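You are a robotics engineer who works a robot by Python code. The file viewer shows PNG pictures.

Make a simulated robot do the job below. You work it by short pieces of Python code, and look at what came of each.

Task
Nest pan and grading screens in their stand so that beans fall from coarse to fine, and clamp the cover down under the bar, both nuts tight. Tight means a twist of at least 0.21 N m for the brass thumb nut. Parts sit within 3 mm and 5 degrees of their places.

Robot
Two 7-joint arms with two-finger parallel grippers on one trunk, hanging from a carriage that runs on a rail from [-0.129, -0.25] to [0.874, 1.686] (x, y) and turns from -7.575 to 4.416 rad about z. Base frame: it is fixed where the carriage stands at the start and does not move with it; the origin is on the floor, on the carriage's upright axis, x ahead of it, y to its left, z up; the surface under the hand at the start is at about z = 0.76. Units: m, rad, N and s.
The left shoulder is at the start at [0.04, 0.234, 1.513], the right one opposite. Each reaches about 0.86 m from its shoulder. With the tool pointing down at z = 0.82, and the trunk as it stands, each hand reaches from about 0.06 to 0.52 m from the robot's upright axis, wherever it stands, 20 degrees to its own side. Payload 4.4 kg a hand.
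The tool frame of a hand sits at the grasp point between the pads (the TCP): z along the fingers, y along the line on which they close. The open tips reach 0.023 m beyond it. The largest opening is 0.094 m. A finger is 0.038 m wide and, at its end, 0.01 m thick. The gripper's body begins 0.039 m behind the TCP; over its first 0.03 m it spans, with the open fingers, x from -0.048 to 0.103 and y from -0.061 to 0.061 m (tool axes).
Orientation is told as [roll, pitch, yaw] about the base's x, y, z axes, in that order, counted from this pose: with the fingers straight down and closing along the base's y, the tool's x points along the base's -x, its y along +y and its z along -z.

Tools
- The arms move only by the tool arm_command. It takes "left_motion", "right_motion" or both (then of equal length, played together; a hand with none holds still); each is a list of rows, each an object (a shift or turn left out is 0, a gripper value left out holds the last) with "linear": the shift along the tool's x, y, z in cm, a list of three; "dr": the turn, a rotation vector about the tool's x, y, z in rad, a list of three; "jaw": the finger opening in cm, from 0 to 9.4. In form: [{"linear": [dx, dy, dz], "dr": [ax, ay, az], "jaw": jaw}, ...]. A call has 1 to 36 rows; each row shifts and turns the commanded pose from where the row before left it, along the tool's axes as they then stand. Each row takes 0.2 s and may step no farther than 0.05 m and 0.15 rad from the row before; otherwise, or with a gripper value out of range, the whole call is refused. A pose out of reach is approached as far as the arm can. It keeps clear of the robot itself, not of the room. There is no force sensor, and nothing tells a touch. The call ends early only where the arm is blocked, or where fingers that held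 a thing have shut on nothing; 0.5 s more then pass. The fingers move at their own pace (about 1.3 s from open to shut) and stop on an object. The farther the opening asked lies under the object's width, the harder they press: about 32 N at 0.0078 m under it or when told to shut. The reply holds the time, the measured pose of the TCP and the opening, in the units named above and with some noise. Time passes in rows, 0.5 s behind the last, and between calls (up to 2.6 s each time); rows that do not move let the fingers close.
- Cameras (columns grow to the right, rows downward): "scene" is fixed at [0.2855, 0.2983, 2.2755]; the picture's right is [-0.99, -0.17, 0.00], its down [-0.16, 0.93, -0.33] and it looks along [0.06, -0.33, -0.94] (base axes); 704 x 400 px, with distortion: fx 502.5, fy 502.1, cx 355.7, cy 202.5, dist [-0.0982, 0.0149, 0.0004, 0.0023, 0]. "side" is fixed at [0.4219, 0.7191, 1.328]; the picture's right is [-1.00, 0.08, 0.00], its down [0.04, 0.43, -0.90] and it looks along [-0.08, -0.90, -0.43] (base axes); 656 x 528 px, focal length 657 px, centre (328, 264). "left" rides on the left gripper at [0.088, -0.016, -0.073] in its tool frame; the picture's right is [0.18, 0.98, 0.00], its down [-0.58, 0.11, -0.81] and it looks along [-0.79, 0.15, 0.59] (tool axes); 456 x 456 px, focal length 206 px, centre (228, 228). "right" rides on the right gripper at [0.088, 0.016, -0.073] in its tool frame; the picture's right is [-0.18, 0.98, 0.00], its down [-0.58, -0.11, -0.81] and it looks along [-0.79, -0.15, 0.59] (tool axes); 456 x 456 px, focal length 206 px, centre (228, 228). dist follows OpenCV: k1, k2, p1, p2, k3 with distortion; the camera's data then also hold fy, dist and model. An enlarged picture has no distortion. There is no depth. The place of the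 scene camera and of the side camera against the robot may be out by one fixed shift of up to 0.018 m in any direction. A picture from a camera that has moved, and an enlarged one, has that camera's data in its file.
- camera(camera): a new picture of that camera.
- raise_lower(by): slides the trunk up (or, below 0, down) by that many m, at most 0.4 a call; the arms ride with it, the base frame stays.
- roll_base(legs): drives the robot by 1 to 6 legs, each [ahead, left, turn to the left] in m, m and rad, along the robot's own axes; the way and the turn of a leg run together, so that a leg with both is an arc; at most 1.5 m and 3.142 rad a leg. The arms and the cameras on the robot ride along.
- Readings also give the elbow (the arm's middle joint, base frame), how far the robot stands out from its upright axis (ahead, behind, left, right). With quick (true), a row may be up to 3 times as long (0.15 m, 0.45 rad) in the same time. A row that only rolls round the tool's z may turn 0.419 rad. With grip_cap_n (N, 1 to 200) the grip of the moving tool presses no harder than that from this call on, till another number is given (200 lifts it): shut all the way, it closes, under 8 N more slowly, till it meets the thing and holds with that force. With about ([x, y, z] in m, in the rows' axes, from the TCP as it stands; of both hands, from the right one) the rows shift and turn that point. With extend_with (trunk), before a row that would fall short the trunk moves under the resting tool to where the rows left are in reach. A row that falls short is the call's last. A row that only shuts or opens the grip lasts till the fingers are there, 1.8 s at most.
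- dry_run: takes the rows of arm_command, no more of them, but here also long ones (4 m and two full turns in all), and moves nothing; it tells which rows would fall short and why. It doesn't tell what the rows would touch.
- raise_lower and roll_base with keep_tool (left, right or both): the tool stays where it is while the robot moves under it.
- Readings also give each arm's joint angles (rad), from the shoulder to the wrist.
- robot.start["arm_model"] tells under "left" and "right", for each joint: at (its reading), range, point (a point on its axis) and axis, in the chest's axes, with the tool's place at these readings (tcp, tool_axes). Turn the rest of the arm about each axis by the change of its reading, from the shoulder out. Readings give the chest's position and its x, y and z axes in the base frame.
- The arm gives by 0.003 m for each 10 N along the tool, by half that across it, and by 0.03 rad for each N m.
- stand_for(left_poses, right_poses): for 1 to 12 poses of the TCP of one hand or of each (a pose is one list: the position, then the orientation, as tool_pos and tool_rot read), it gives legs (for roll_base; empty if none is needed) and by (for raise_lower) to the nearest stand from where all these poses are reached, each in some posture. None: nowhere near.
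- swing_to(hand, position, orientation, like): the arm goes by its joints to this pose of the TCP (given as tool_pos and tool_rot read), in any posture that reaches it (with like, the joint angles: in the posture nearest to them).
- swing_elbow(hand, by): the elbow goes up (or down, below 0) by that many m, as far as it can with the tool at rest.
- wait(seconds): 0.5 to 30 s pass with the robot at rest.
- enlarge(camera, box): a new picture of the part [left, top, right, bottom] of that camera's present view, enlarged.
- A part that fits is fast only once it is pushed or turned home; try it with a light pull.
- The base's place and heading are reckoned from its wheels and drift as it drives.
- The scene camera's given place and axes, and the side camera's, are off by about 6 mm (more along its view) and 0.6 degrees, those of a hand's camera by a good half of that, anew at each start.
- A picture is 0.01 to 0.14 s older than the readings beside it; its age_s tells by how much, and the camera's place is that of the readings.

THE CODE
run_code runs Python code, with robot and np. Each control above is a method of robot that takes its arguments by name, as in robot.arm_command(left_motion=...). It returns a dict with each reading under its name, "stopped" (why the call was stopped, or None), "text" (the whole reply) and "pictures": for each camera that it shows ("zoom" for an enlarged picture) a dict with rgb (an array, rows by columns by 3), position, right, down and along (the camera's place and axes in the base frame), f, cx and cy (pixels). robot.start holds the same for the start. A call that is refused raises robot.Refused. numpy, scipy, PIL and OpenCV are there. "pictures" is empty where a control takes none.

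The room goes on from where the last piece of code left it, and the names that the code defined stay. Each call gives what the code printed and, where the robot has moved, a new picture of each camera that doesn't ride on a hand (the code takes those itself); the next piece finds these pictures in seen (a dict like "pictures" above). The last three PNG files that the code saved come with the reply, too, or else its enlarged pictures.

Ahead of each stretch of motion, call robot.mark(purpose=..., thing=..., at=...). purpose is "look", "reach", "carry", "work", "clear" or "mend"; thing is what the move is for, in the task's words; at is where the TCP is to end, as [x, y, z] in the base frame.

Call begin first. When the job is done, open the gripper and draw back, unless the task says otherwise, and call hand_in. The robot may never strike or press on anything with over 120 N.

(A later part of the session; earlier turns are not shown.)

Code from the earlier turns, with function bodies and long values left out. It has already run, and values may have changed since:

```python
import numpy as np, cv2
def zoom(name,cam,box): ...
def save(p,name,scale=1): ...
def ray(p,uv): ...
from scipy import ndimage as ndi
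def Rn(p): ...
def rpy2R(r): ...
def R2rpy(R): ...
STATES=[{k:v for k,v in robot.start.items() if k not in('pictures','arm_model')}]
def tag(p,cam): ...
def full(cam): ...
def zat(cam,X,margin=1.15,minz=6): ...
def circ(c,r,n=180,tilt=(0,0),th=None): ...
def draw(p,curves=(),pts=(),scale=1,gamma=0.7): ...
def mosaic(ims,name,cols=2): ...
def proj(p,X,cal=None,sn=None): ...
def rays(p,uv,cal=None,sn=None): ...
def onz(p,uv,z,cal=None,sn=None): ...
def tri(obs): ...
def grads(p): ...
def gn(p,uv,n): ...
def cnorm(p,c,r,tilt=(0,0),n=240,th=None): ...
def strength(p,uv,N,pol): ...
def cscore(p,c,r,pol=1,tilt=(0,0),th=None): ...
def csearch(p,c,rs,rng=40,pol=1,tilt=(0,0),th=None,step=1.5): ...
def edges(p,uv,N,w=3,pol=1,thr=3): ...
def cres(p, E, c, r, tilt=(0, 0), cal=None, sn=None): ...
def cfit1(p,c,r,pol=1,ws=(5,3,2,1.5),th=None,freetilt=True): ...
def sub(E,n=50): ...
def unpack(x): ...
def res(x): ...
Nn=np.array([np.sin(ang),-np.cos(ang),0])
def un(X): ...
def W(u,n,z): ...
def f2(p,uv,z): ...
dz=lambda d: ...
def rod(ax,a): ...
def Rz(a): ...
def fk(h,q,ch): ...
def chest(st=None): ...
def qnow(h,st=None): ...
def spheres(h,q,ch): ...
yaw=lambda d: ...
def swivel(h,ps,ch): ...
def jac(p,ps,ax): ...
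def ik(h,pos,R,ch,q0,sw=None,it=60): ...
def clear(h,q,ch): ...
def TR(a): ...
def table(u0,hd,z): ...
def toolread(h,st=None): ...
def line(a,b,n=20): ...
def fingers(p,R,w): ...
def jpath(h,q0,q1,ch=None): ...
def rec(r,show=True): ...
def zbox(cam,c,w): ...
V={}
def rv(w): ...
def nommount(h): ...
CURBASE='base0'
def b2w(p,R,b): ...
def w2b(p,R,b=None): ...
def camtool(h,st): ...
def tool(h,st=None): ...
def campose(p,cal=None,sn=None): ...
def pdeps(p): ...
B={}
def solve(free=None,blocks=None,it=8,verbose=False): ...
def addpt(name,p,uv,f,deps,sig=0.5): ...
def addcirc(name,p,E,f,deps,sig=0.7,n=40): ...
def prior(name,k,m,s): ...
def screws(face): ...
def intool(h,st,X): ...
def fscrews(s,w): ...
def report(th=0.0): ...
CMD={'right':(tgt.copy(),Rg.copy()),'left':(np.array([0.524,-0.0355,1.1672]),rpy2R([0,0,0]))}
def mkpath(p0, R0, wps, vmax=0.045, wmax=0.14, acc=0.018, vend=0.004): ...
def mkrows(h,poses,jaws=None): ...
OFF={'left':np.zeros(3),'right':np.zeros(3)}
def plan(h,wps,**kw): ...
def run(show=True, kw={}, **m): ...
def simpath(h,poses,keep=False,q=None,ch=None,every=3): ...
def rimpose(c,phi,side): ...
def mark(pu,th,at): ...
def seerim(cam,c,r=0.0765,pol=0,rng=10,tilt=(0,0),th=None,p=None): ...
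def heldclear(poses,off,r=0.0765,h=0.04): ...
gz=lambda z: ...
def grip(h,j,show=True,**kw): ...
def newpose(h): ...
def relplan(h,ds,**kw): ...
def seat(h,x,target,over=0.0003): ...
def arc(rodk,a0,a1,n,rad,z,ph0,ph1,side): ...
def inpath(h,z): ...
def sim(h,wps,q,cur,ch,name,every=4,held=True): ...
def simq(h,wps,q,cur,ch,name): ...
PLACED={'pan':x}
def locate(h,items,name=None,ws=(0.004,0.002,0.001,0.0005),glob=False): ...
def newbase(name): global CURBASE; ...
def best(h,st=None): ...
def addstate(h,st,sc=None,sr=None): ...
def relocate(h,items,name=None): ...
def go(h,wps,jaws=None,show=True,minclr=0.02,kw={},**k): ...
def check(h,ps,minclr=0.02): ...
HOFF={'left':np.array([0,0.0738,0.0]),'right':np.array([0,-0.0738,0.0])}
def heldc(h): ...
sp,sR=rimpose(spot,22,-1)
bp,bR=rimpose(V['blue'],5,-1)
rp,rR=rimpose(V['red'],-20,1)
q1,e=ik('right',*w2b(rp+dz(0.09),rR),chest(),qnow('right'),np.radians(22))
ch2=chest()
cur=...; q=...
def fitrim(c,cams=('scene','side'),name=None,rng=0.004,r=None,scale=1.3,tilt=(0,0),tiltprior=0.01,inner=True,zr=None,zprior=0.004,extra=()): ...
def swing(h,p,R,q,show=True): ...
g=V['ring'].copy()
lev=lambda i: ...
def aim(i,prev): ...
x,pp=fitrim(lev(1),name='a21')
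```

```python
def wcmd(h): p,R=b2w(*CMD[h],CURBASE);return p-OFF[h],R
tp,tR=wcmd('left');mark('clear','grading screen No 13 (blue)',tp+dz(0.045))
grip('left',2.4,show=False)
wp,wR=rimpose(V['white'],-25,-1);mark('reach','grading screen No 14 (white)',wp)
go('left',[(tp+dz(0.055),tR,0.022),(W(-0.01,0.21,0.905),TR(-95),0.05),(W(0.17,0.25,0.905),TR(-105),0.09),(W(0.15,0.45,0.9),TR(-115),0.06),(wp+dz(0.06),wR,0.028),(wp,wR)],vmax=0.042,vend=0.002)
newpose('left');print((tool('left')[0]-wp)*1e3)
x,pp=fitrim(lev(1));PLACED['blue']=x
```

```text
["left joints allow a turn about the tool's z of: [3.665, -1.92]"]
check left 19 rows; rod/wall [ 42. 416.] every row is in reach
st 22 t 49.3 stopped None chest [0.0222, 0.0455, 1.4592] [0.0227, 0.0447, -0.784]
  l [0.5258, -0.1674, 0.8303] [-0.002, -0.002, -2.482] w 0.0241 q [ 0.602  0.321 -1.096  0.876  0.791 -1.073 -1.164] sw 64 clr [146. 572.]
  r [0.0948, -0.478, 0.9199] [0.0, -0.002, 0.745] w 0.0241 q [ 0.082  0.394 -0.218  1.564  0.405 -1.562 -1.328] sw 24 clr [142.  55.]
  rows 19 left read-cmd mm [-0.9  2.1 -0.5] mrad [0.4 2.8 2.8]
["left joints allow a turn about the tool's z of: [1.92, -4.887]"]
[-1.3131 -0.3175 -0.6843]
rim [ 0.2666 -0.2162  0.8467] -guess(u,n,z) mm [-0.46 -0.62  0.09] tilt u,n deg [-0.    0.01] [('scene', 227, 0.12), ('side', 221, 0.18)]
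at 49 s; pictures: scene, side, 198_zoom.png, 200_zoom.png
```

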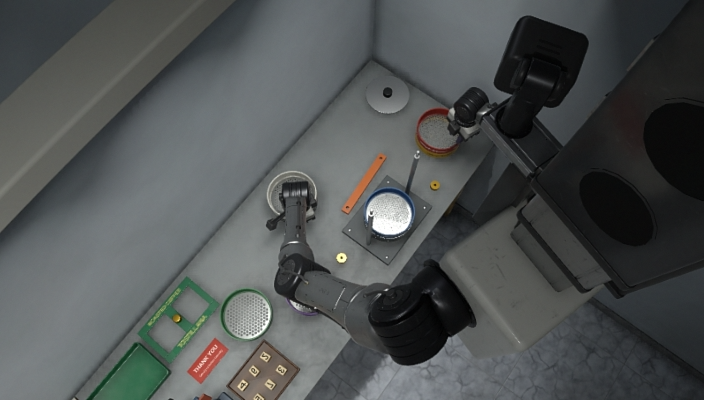

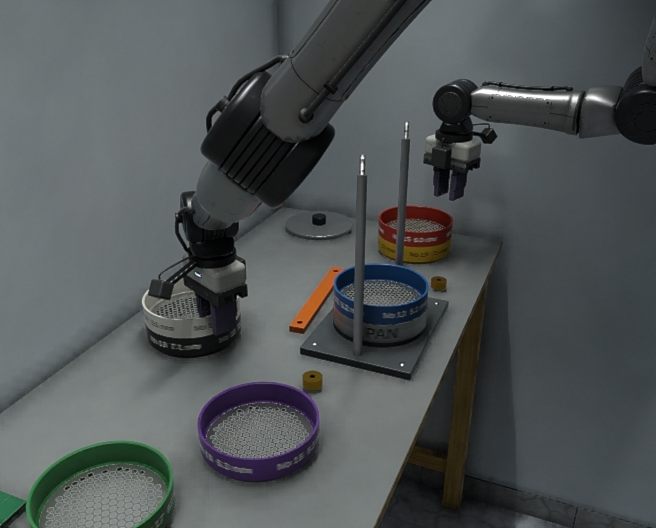

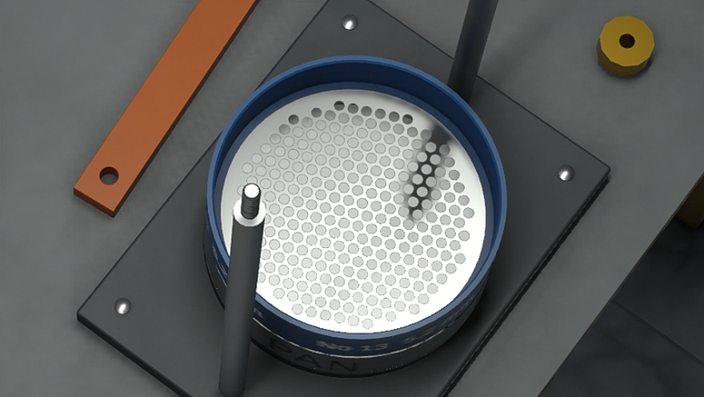

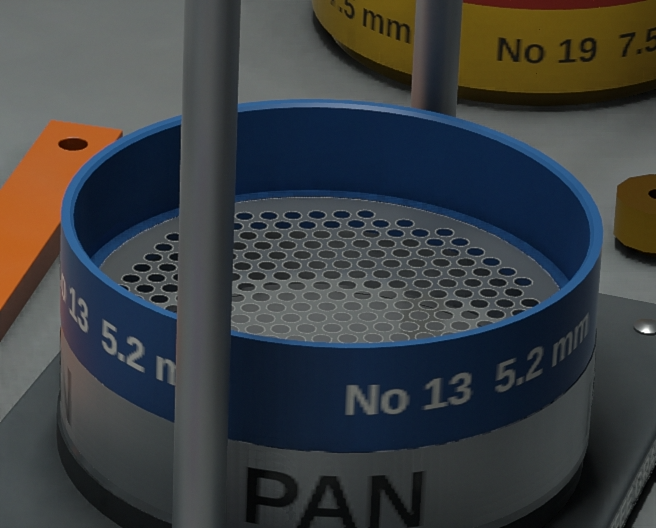

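```python
def backpath(z,z0):
    u0,n0,_=un(g)
    return [(*rimpose(W(0.158,0.43,max(z0,z0+(z+0.012-z0)*0.55)),-50,-1),0.08),(*rimpose(W(0.15,n0-0.122,z+0.012),-35,-1),0.105),(*rimpose(W(u0+0.010,n0-0.116,z+0.008),-8,-1),0.075),(*rimpose(gz(z),0,-1),)]
wps=[(wp+dz(0.075),wR,0.035)]+backpath(lev(2)[2]+0.018,0.907)
hc=heldclear(plan('left',wps,vmax=0.02),HOFF['left']);print(hc);assert hc.min()>=15
grip('left',0,show=False)
mark('carry','grading screen No 14 (white)',rimpose(lev(2),0,-1)[0])
OFF['left']=np.array([0.0,-0.002,0.0])
go('left',wps)
x,pp=fitrim(heldc('left'),name='a22');print('off',un(x[:3]-lev(2))*1e3)
```

```text
[193 193 192 184 169 153 138 124 111  99  87  75  63  54  48  43  38  35  34  36  40  43  46  47  47  44  40  36  33  31  32  36  39  40  39  36  30  24  20
  16  15]
["left joints allow a turn about the tool's z of: [1.92, -4.887]"]
check left 26 rows; rod/wall [ 47. 415.] every row is in reach
st 24 t 56.1 stopped None chest [0.0222, 0.0456, 1.4588] [0.0227, 0.0447, -0.784]
  l [0.2025, -0.1822, 0.8944] [-0.005, -0.001, -2.053] w 0.0051 q [ 0.161  0.093 -1.038  1.559  0.19  -1.56  -0.239] sw 54 clr [ 47. 418.]
  r [0.0945, -0.4783, 0.9215] [0.0, -0.002, 0.745] w 0.0241 q [ 0.082  0.394 -0.218  1.564  0.405 -1.562 -1.328] sw 24 clr [142.  55.]
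  rows 26 left read-cmd mm [ 0.8  2.6 -1.2] mrad [ 1.4  4.9 -4.5]
["left joints allow a turn about the tool's z of: [3.84, -1.571]"]
rim [ 0.2677 -0.2161  0.8958] -guess(u,n,z) mm [-0.4   0.22  1.47] tilt u,n deg [ 0.49 -0.08] [('scene', 149, 0.13), ('side', 129, 0.09)]
off [ 0.1284  0.2962 17.1807]
at 56 s; pictures: scene, side, a22.png
```

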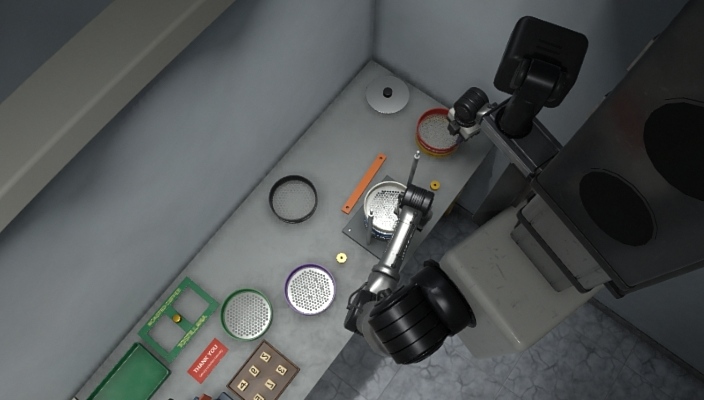

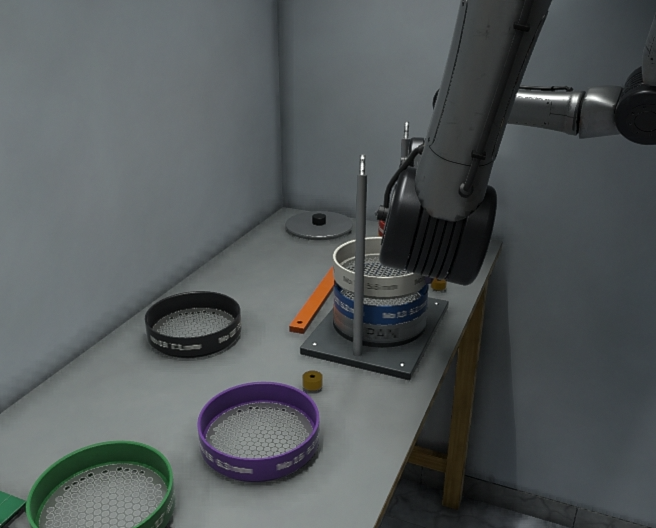

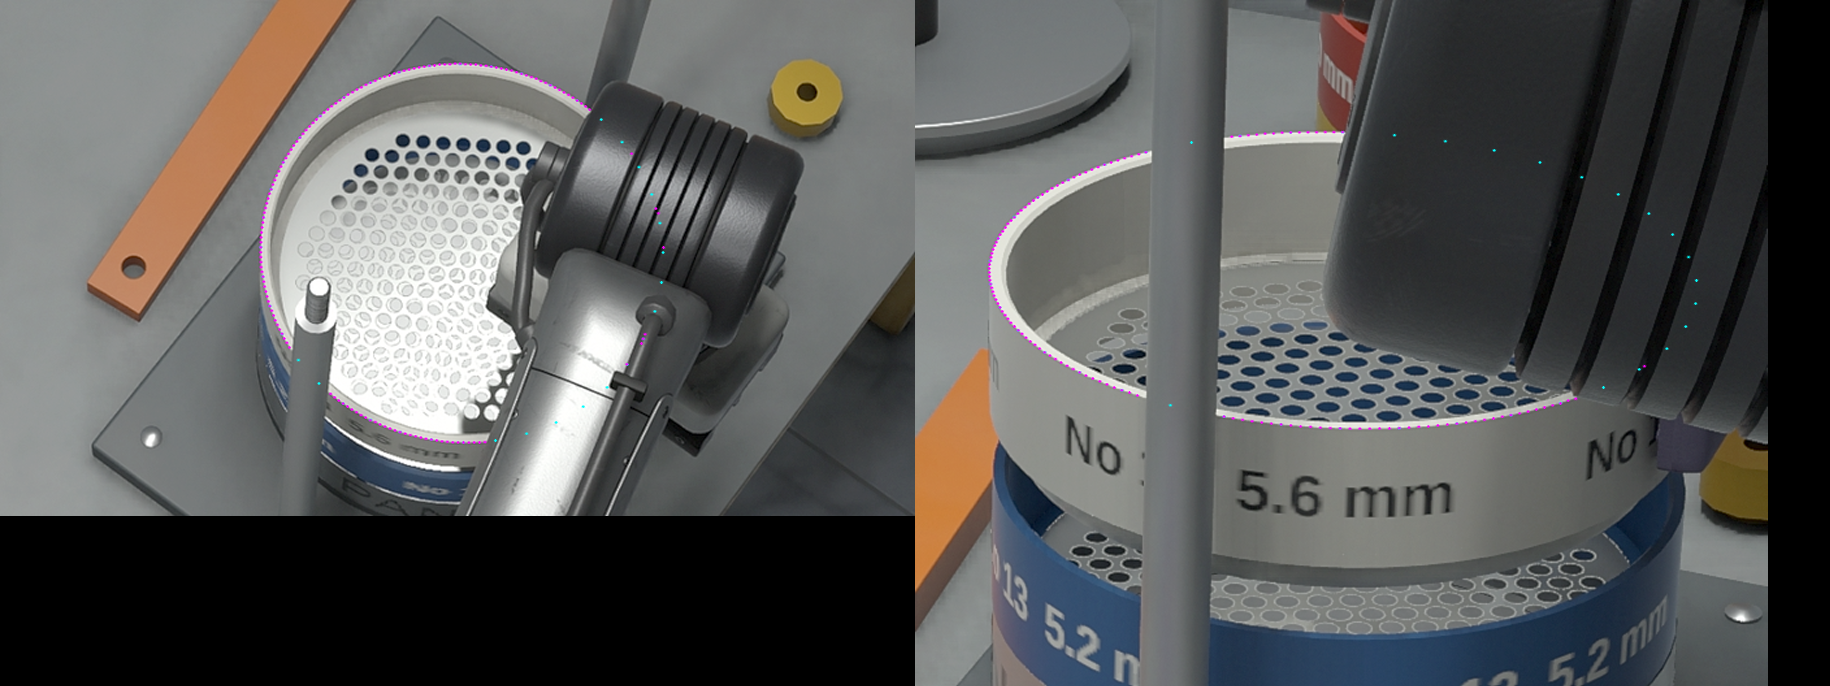

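```python
def aim(i,prev): t=lev(i);t[:2]=(2*t[:2]+prev[:2])/3;return t+Nn*0.0003
seat('left',x,aim(2,PLACED['blue']))
x,pp=fitrim(lev(2),name='a23')
xb,_=fitrim(V['white']-dz(0.032));V['black']=xb[:3].copy()
locate('right',['red'])
```

```text
st 25 t 57.2 stopped None chest [0.0222, 0.0456, 1.4588] [0.0227, 0.0447, -0.784]
  l [0.2008, -0.1831, 0.8778] [-0.004, -0.001, -2.053] w 0.0051 q [ 0.159  0.084 -1.044  1.499  0.182 -1.51  -0.243] sw 55 clr [ 49. 417.]
  r [0.0946, -0.4783, 0.9216] [0.0, -0.002, 0.745] w 0.0241 q [ 0.082  0.394 -0.218  1.564  0.405 -1.562 -1.328] sw 24 clr [142.  55.]
  rows 4 left read-cmd mm [-0.6  1.9 -0.4] mrad [ 1.   4.  -4.5]
["left joints allow a turn about the tool's z of: [3.84, -1.571]"]
rim [ 0.2659 -0.2162  0.8794] -guess(u,n,z) mm [-0.79 -1.23  0.8 ] tilt u,n deg [ 0.45 -0.06] [('scene', 148, 0.15), ('side', 143, 0.11)]
rim [ 0.5717 -0.2249  0.7996] -guess(u,n,z) mm [-0.08 -0.11 -0.15] tilt u,n deg [0.04 0.05] [('scene', 224, 0.09), ('side', 235, 0.15)]
right true [ 0.0945 -0.4777  0.9207] true-read mm [-0.13 -0.15 -0.94] mrad [ 0.5  0.1 -2.4] true-cmd [-0.29 -0.53 -0.07] sd [0.12 0.14 0.18 1.07 1.05 1.18] [('red', 211, 0.17)]
at 57 s; pictures: scene, side, a23.png
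```

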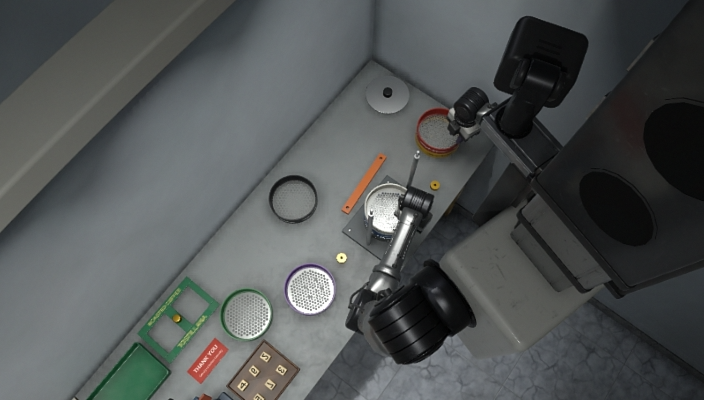

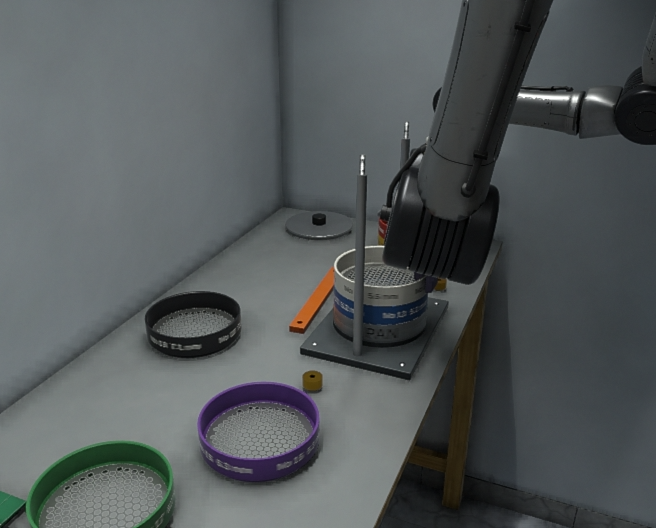

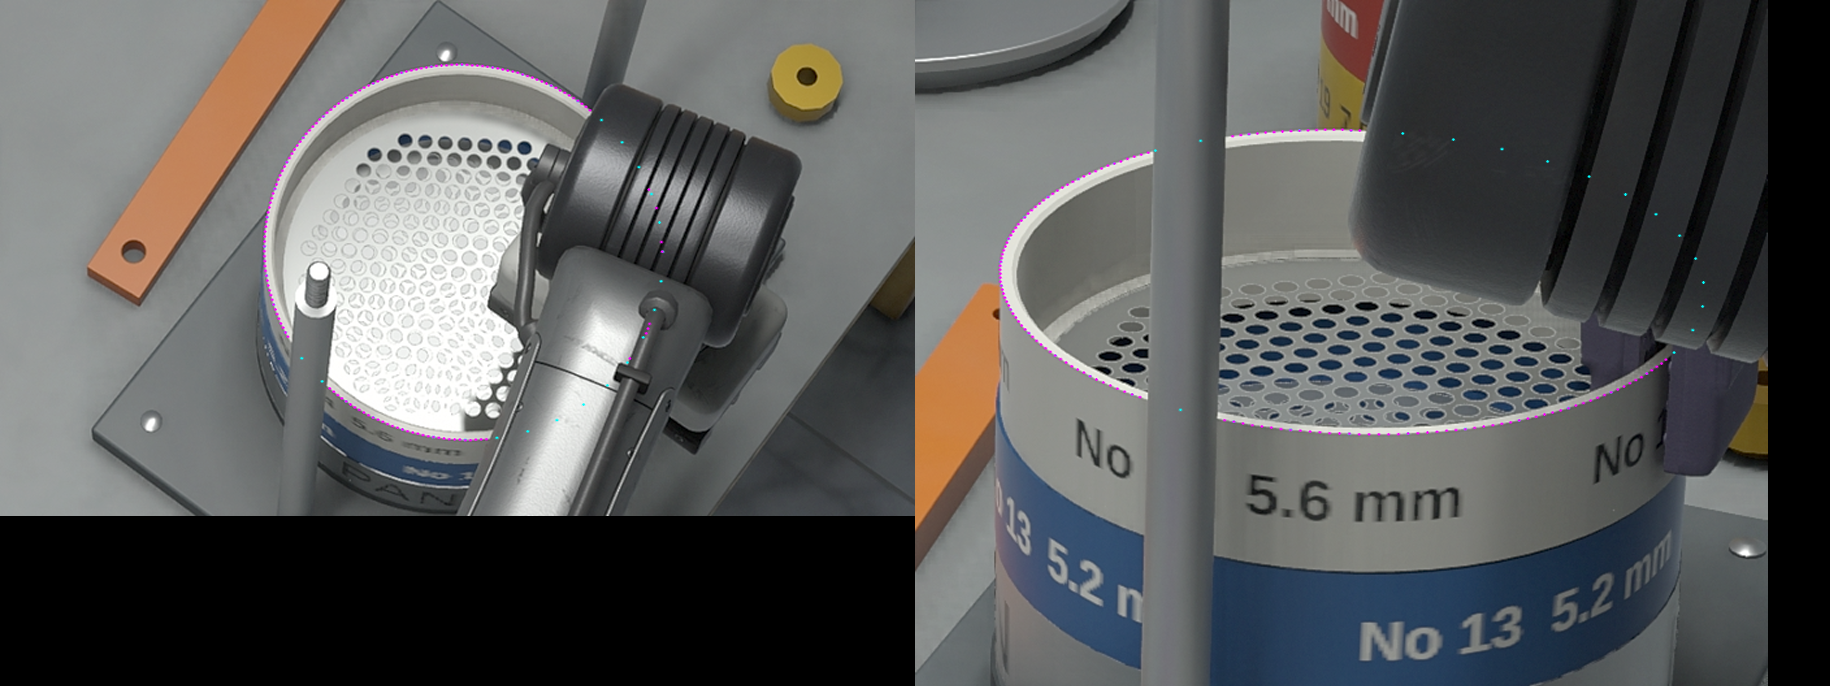

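```python
tp,tR=wcmd('left');mark('clear','grading screen No 14 (white)',tp+dz(0.045))
grip('left',2.4,show=False)
up_,uR=rimpose(V['purple'],-5,-1);rp,rR=rimpose(V['red'],-20,1)
mark('reach','grading screens No 15 (red) and No 16 (purple)',rp)
OFF['left']=np.array([0.001,-0.002,0.0]);OFF['right']=np.array([0.0007,0.0,0.0])
pl=plan('left',[(tp+dz(0.055),tR,0.022),(W(-0.01,0.21,0.93),TR(-92),0.05),(W(0.13,0.22,0.90),TR(-94),0.08),(up_+dz(0.06),uR,0.028),(up_,uR)],vmax=0.042,acc=0.012,vend=0.002)
pr=plan('right',[(rp,rR)],vmax=0.02,acc=0.006,vend=0.002)
check('left',pl);check('right',pr)
run(left=(pl,None),right=([CMD['right']]*(len(pl)-len(pr))+pr,None))
for h,t in(('left',up_),('right',rp)): newpose(h);print(h,(tool(h)[0]-t)*1e3)
x,pp=fitrim(lev(2));PLACED['white']=x
```

```text
["left joints allow a turn about the tool's z of: [3.84, -1.571]"]
check left 16 rows; rod/wall [ 47. 414.] every row is in reach
check right 8 rows; rod/wall [141.  55.] every row is in reach
st 27 t 61.4 stopped None chest [0.0222, 0.0456, 1.4588] [0.0227, 0.0447, -0.784]
  l [0.4001, 0.0864, 0.7993] [-0.003, -0.003, -2.135] w 0.0244 q [-0.028  0.745 -0.937  1.574  0.478 -0.974 -0.553] sw 64 clr [171. 737.]
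  r [0.0959, -0.4771, 0.8285] [0.002, -0.004, 0.745] w 0.0241 q [ 0.133  0.333 -0.272  1.23   0.374 -1.293 -1.393] sw 23 clr [141.  56.]
  rows 16 left read-cmd mm [0.2 1.2 0.5] mrad [-0.9  4.1  0.8]
  rows 16 right read-cmd mm [ 0.4  0.8 -2.2] mrad [ 4.2 -1.6  1. ]
["left joints allow a turn about the tool's z of: [3.665, -4.014]", "right joints allow a turn about the tool's z of: [3.142, -1.92]"]
left [ 1.0772 -0.457   0.1954]
right [ 0.9625  1.0761 -1.233 ]
rim [ 0.2656 -0.2161  0.879 ] -guess(u,n,z) mm [-0.88 -1.52  0.32] tilt u,n deg [-0.09 -0.1 ] [('scene', 229, 0.12), ('side', 54, 0.16)]
at 61 s; pictures: scene, side, 228_zoom.png, 230_zoom.png
```

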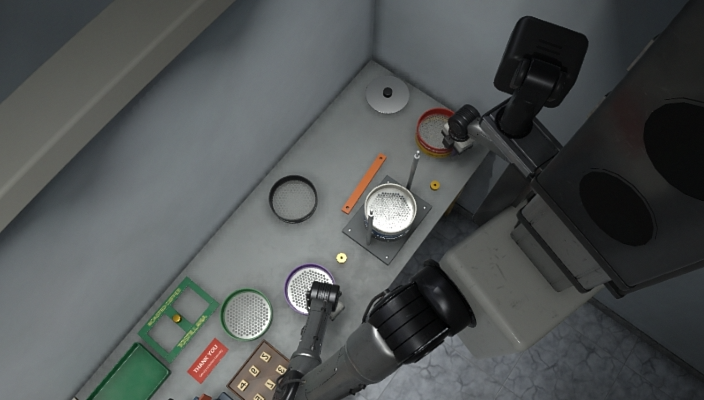

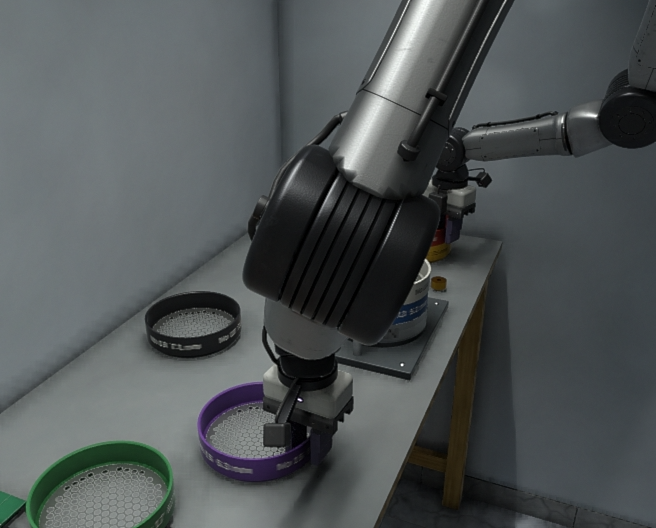

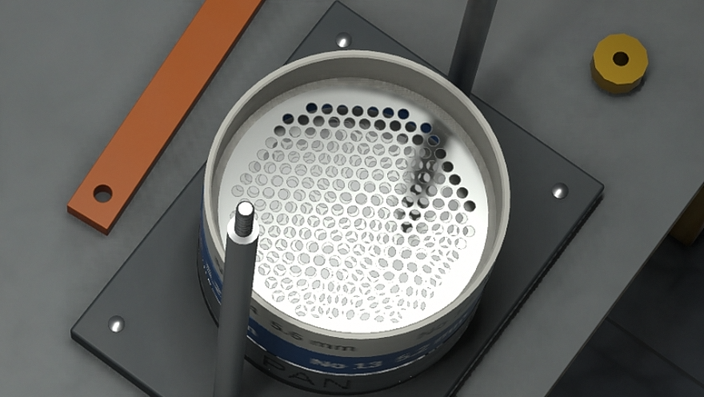

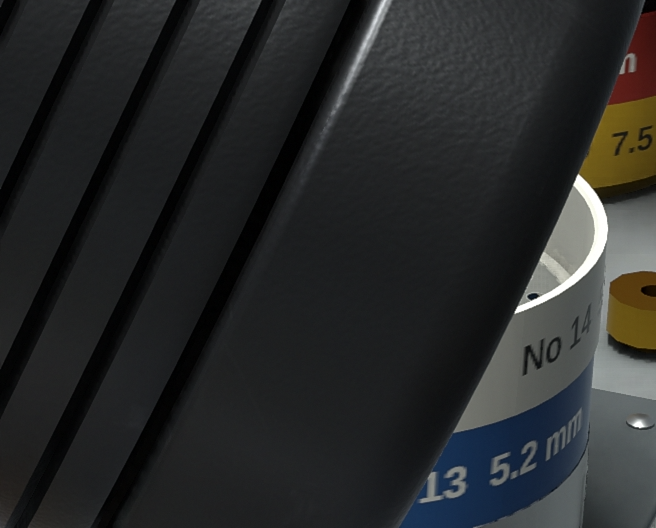

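```python
wps=[(rp+dz(0.07),rR,0.035)]+inpath('right',lev(3)[2]+0.017)
OFF['right']=np.array([0.0,-0.0005,0.0])
hc=heldclear(plan('right',wps,vmax=0.02),HOFF['right']);print(hc.min());assert hc.min()>=15
grip('right',0,show=False);newpose('right');dzr=V['red'][2]-tool('right')[0][2];print('rim above tcp',dzr)
mark('carry','grading screen No 15 (red)',rimpose(lev(3),0,1)[0])
go('right',wps)
c=heldc('right')+dz(dzr-0.0003)
x,pp=fitrim(c,name='a24',zr=0.0005,zprior=0.0002);print('off',un(x[:3]-lev(3))*1e3)
```

```text
17
["right joints allow a turn about the tool's z of: [3.142, -1.92]"]
rim above tcp 0.0021683763893690644
check right 19 rows; rod/wall [54. 55.] every row is in reach
st 29 t 66.7 stopped None chest [0.0222, 0.0455, 1.4591] [0.0227, 0.0447, -0.784]
  l [0.3995, 0.0871, 0.7987] [-0.003, -0.003, -2.135] w 0.0244 q [-0.03   0.744 -0.937  1.576  0.478 -0.974 -0.552] sw 64 clr [170. 737.]
  r [0.2022, -0.1833, 0.9267] [0.0, -0.001, 1.093] w 0.0051 q [-0.112  0.031 -0.632  1.791 -0.042 -1.682 -1.253] sw 28 clr [ 56. 280.]
  rows 19 right read-cmd mm [ 0.5 -0.   0.1] mrad [ 0.9 -0.5 -0.1]
["right joints allow a turn about the tool's z of: [0.698, -3.316]"]
rim [ 0.2665 -0.2159  0.9287] -guess(u,n,z) mm [-0.8  -0.4   0.18] tilt u,n deg [ 0.12 -0.12] [('scene', 157, 0.13), ('side', 12, 0.34)]
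off [-0.2697 -0.7455 18.11  ]
at 67 s; pictures: scene, side, a24.png
```

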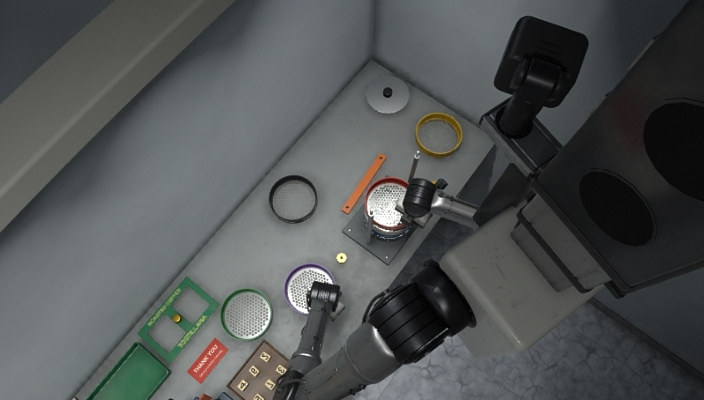

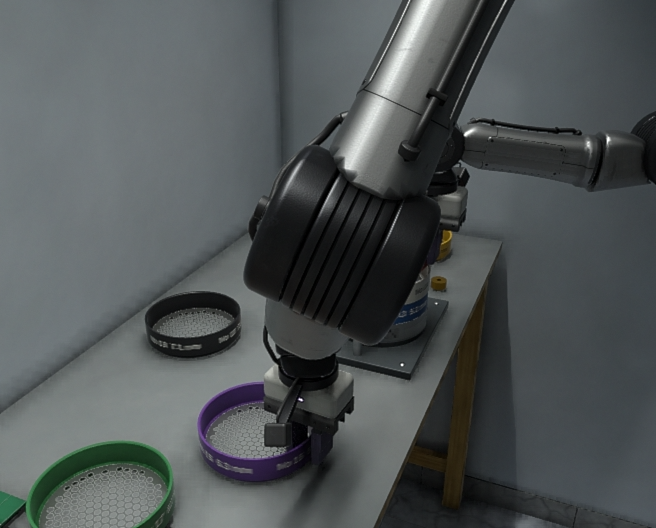

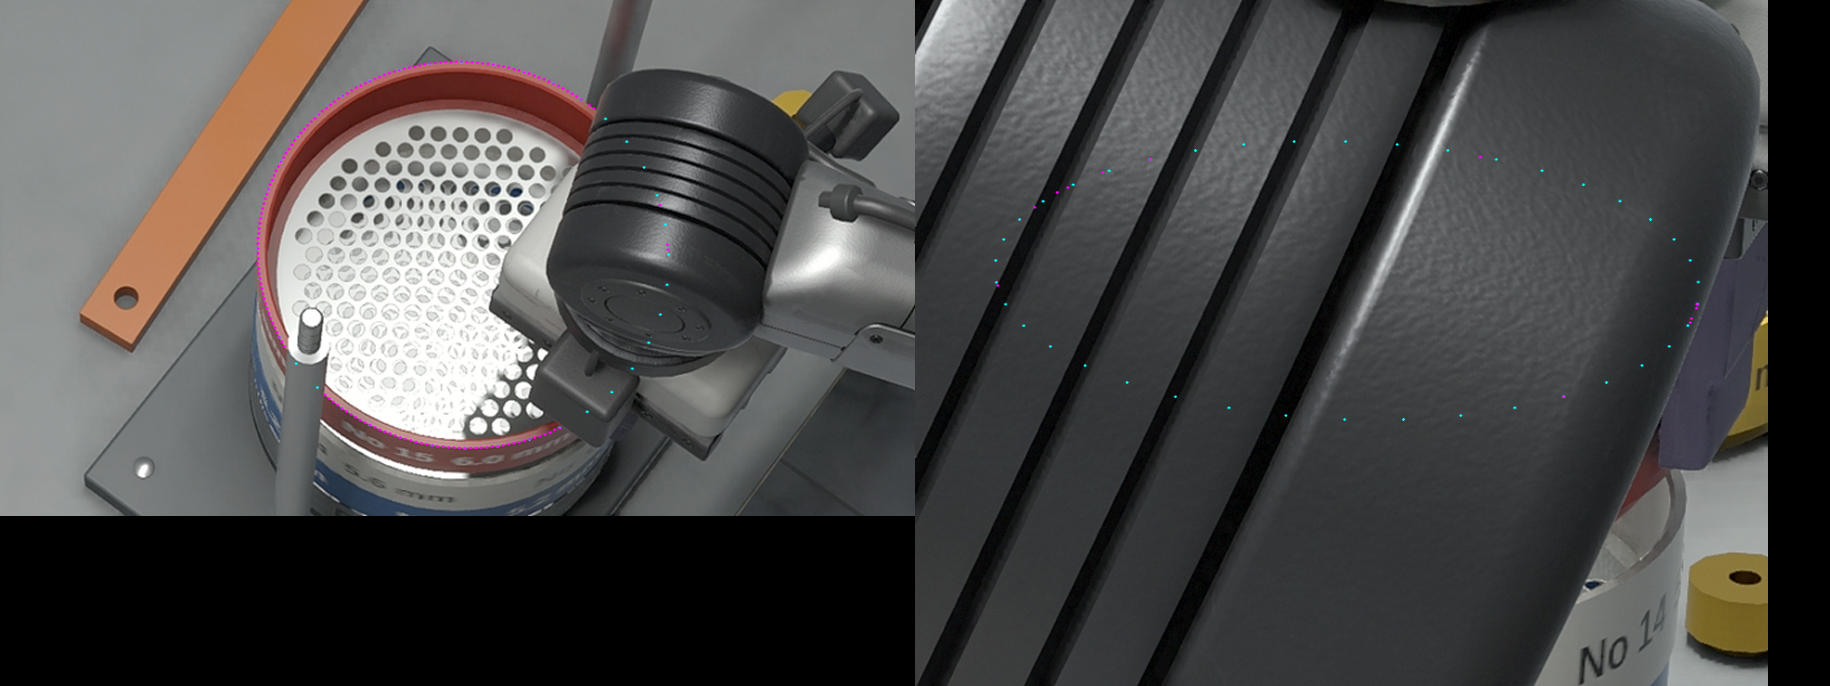

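```python
seat('right',x,lev(3)+W(-0.0002,0.0001,0))
c=heldc('right')+dz(dzr-0.0003);print(un(c-lev(3))*1e3)
x,pp=fitrim(c,cams=('scene',),zr=0.0005,zprior=0.0002);print('off',un(x[:3]-lev(3))*1e3)
xy,_=fitrim(V['red']-dz(0.032),cams=('scene',),zr=0.00025,zprior=0.0001);V['yellow']=xy[:3].copy()
mosaic([draw(full('right'),scale=1.6),draw(zat('left',np.vstack([circ(lev(3),0.08),circ(g,0.08)])),scale=1.6)],'a25')
```

```text
st 30 t 67.8 stopped None chest [0.0222, 0.0456, 1.4591] [0.0227, 0.0447, -0.784]
  l [0.3995, 0.0872, 0.7987] [-0.003, -0.003, -2.135] w 0.0244 q [-0.03   0.744 -0.937  1.576  0.478 -0.974 -0.553] sw 64 clr [170. 737.]
  r [0.2016, -0.1821, 0.9096] [-0.004, -0.002, 1.096] w 0.0051 q [-0.108  0.033 -0.632  1.735 -0.037 -1.623 -1.251] sw 29 clr [ 55. 279.]
  rows 5 right read-cmd mm [-0.9  1.5  1.4] mrad [-0.1 -4.5  2.9]
["right joints allow a turn about the tool's z of: [0.698, -3.316]"]
[ 0.8135 -0.0221  0.3753]
rim [ 0.2675 -0.2164  0.911 ] -guess(u,n,z) mm [-1.08  0.35 -0.02] tilt u,n deg [ 0.08 -0.28] [('scene', 158, 0.13)]
off [-0.2629  0.3309  0.3568]
rim [ 0.1448 -0.5314  0.7997] -guess(u,n,z) mm [ 0.11  0.04 -0.01] tilt u,n deg [-0.05 -0.01] [('scene', 240, 0.1)]
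at 68 s; pictures: scene, side, a25.png
```

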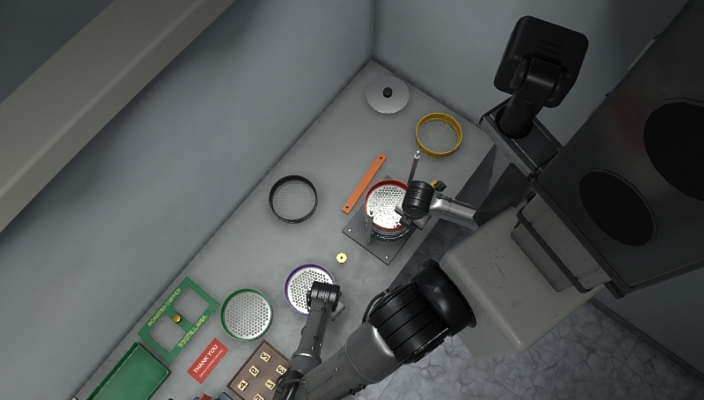

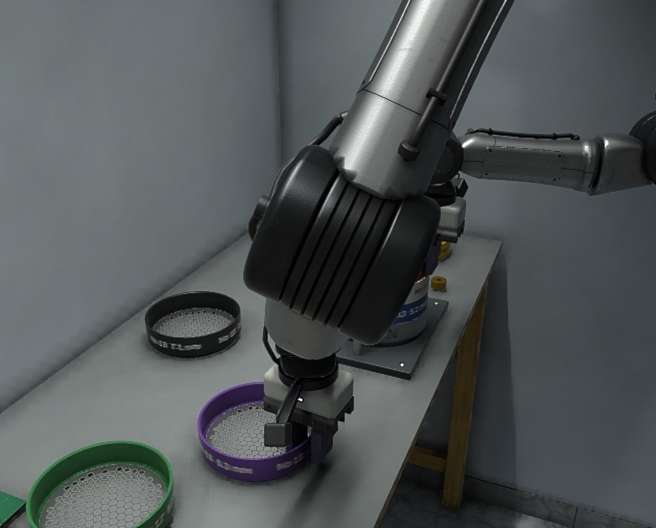

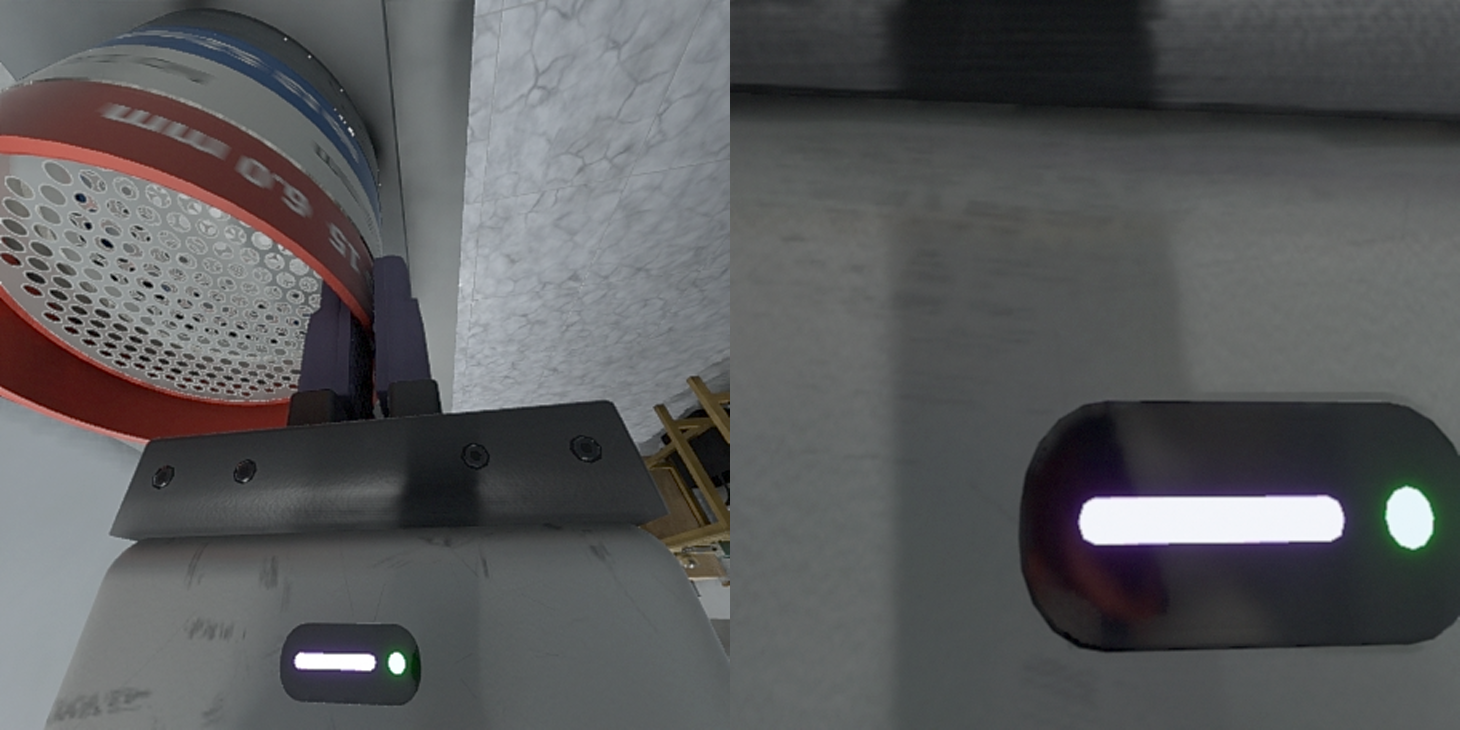

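```python
tp,tR=wcmd('right');mark('clear','grading screen No 15 (red)',tp+dz(0.045))
run(show=False,right=([CMD['right']],[2.4]),left=([CMD['left']],[0]));print(STATES[-1]['left_grip_width'],STATES[-1]['right_grip_width'])
assert STATES[-1]['left_grip_width']<0.006 and STATES[-1]['right_grip_width']>0.022
newpose('left');dzl=V['purple'][2]-tool('left')[0][2]
yp,yR=rimpose(V['yellow'],-20,1)
mark('carry','grading screen No 16 (purple)',rimpose(lev(4),0,-1)[0])
OFF['left']=np.array([0.0003,-0.002,0.0]);OFF['right']=np.array([0.0,-0.0008,0.0005])
pr=plan('right',[(tp+dz(0.055),tR,0.022),(W(-0.13,0.21,0.96),TR(88),0.05),(W(-0.29,0.22,0.91),TR(76),0.08),(yp+dz(0.06),yR,0.028),(yp,yR)],vmax=0.042,acc=0.012,vend=0.002)
pl=plan('left',[(up_+dz(0.07),uR,0.04),(*rimpose(W(0.14,0.222,lev(4)[2]+0.025),-25,-1),0.08)]+inpath('left',lev(4)[2]+0.017)[1:],vmax=0.035,acc=0.012)
check('left',pl);check('right',pr);print(heldclear(pl,HOFF['left']))
print([round(float(np.linalg.norm(pl[i][0]-pr[min(i,len(pr)-1)][0])),2) for i in range(len(pl))])
assert heldclear(pl,HOFF['left']).min()>=15
run(left=(pl,None),right=(pr,None))
newpose('right');print('right',(tool('right')[0]-yp)*1e3)
x,pp=fitrim(heldc('left')+dz(dzl),name='a26',zprior=0.0005,zr=0.002);print('off',un(x[:3]-lev(4))*1e3)
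```

```text
["left joints allow a turn about the tool's z of: [3.665, -4.014]", "right joints allow a turn about the tool's z of: [0.698, -3.316]"]
0.0051 0.0244
check left 20 rows; rod/wall [ 52. 414.] left hand would fall short: row 15, 16, 17, 18, 19, 20 (row 15: the arm would meet the other arm; short by 0.017 m and 0.035 rad; the last pose is in reach with the trunk moved by -0.2 m; with extend_with the robot looks for a place from which the rows are in reach)
Traceback (most recent call last):
  File "code41", line 11, in <module>
    check('left',pl);check('right',pr);print(heldclear(pl,HOFF['left']))
    ~~~~~^^^^^^^^^^^
  File "code30", line 10, in check
    assert m.min()>minclr and t.startswith('every row is in reach')
           ^^^^^^^^^^^^^^^^^^^^^^^^^^^^^^^^^^^^^^^^^^^^^^^^^^^^^^^^
AssertionError
at 69 s; pictures: scene, side
```

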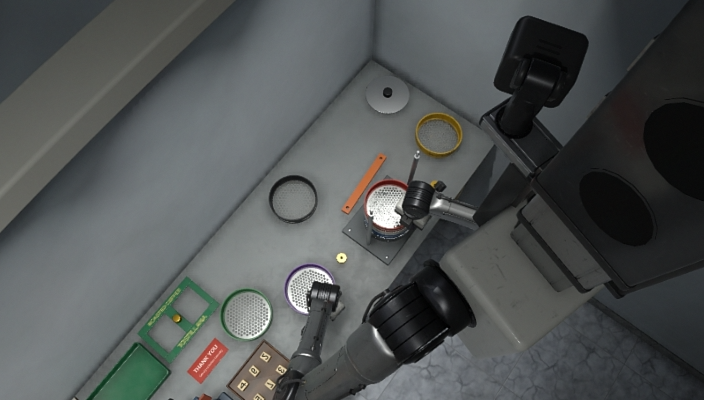

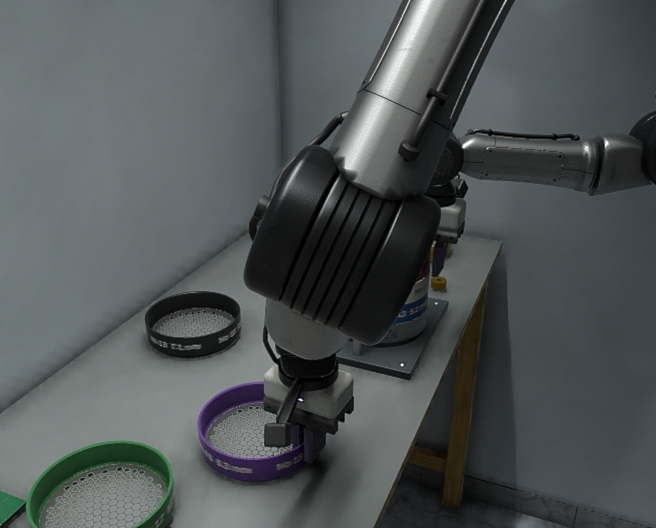

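```python
def clr(h,ps):
    q=qnow(h);ch=chest();cl=[]
    for p,R in ps: q,e=ik(h,p,R,ch,q);cl.append(clear(h,q,ch))
    return np.min(cl,0)
def check2(pl,pr):
    N=max(len(pl),len(pr));pl=pl+[pl[-1]]*(N-len(pl));pr=pr+[pr[-1]]*(N-len(pr))
    t=robot.dry_run(left_motion=mkrows('left',pl),right_motion=mkrows('right',pr))['text'];a,b=clr('left',pl),clr('right',pr);d=min(np.linalg.norm(p[0]-q[0]) for p,q in zip(pl,pr))
    print(t,a,b,'min hand distance',d);assert t.startswith('every row') and min(a.min(),b.min())>0.02 and d>0.24
check2(pl,pr);hc=heldclear(pl,HOFF['left']);print(hc);assert hc.min()>=15
run(left=(pl,None),right=(pr,None))
newpose('right');print('right',(tool('right')[0]-yp)*1e3)
x,pp=fitrim(heldc('left')+dz(dzl),name='a26',zprior=0.0005,zr=0.002);print('off',un(x[:3]-lev(4))*1e3)
```

```text
every row is in reach [0.0517 0.4139] [0.0539 0.0544] min hand distance 0.35106441245759273
[142 142 138 122 101  84  72  63  53  45  36  29  30  37  39  34  24  19  16  16]
st 32 t 73.3 stopped None chest [0.0222, 0.0456, 1.4592] [0.0227, 0.0447, -0.784]
  l [0.2011, -0.1826, 0.9574] [-0.005, 0.001, -2.051] w 0.0051 q [ 0.127  0.066 -0.967  1.74   0.15  -1.758 -0.279] sw 48 clr [ 53. 414.]
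  r [0.0957, -0.4778, 0.7983] [0.001, 0.002, 0.746] w 0.0244 q [ 0.159  0.264 -0.204  1.082  0.307 -1.204 -1.477] sw 17 clr [142.  54.]
  rows 20 left read-cmd mm [-0.9  2.2 -1.2] mrad [ 3.2  4.  -2.5]
  rows 20 right read-cmd mm [ 0.9  0.8 -0.9] mrad [-0.6  2.1  2. ]
["left joints allow a turn about the tool's z of: [4.014, -1.222]", "right joints allow a turn about the tool's z of: [3.316, -1.92]"]
right [ 0.1341 -0.4982  0.0543]
rim [ 0.2654 -0.2173  0.9569] -guess(u,n,z) mm [-0.91 -0.14 -0.86] tilt u,n deg [0.39 0.31] [('scene', 156, 0.18), ('side', 117, 0.12)]
off [-1.9946 -1.1371 14.216 ]
at 73 s; pictures: scene, side, a26.png
```

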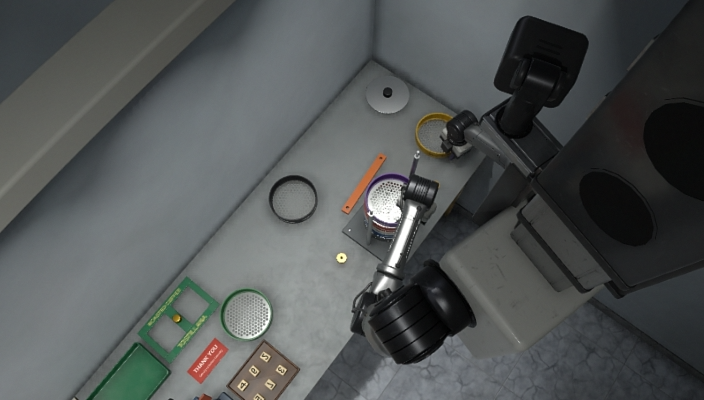

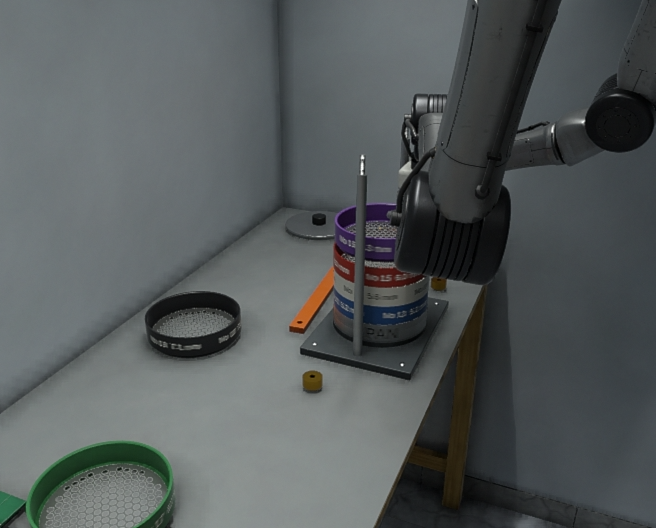

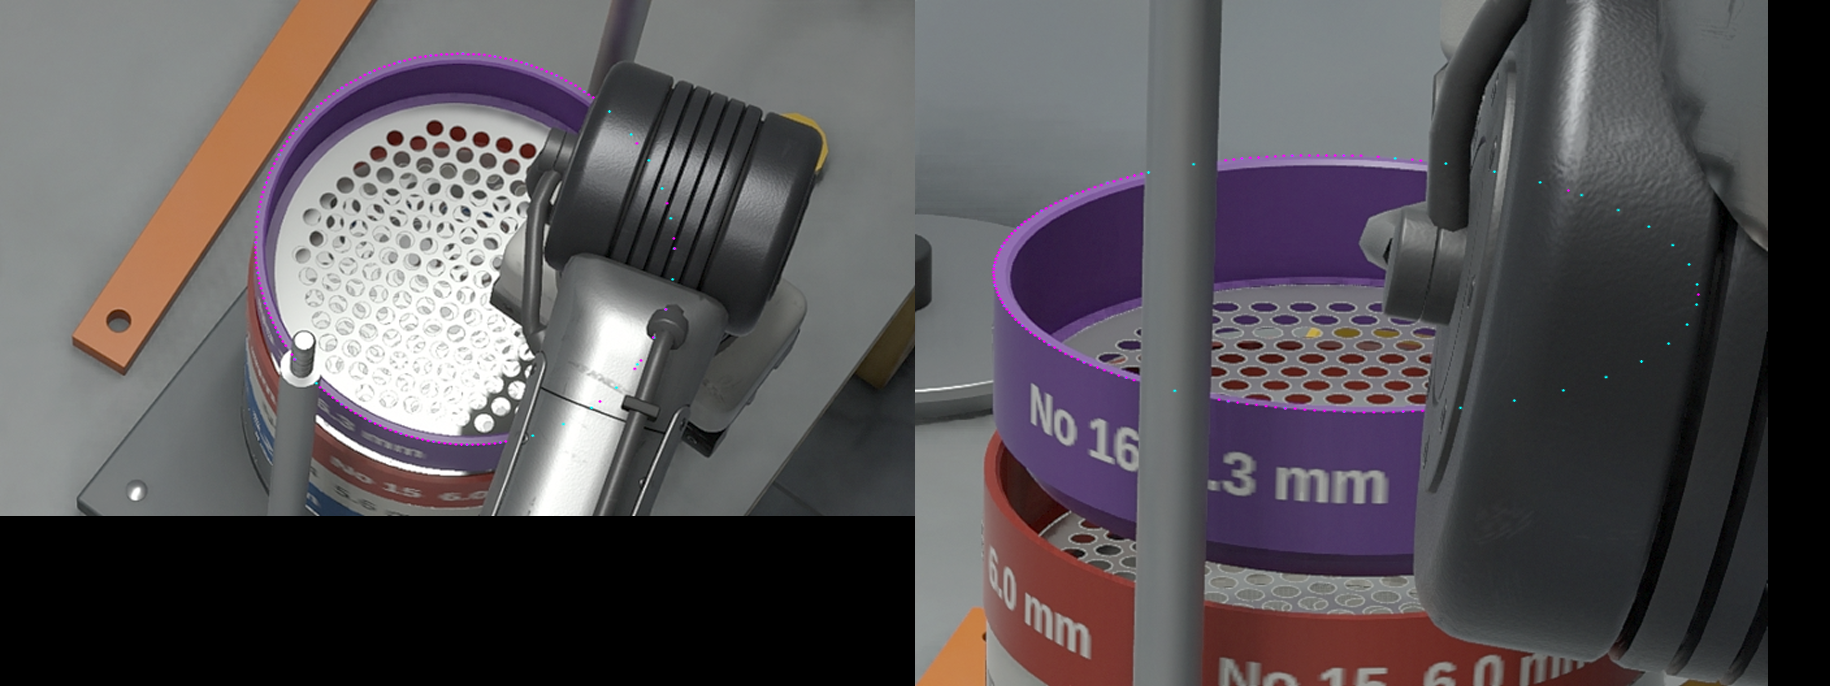

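```python
seat('left',x,lev(4)+W(0.0002,0.0004,0))
x,pp=fitrim(lev(4),name='a27')
```

```text
st 33 t 74.4 stopped None chest [0.0222, 0.0456, 1.4592] [0.0227, 0.0447, -0.784]
  l [0.2048, -0.1808, 0.9424] [-0.003, -0.001, -2.054] w 0.0051 q [ 0.124  0.077 -0.967  1.709  0.15  -1.717 -0.286] sw 48 clr [ 49. 418.]
  r [0.0955, -0.478, 0.7983] [0.001, 0.002, 0.745] w 0.0244 q [ 0.159  0.264 -0.204  1.082  0.307 -1.204 -1.477] sw 17 clr [142.  54.]
  rows 4 left read-cmd mm [ 0.4  2.8 -1.7] mrad [ 0.5  3.1 -5.5]
["left joints allow a turn about the tool's z of: [3.84, -1.222]"]
rim [ 0.2687 -0.2155  0.9435] -guess(u,n,z) mm [1.12 0.93 0.9 ] tilt u,n deg [0.36 0.24] [('scene', 153, 0.16), ('side', 121, 0.11)]
at 74 s; pictures: scene, side, a27.png
```

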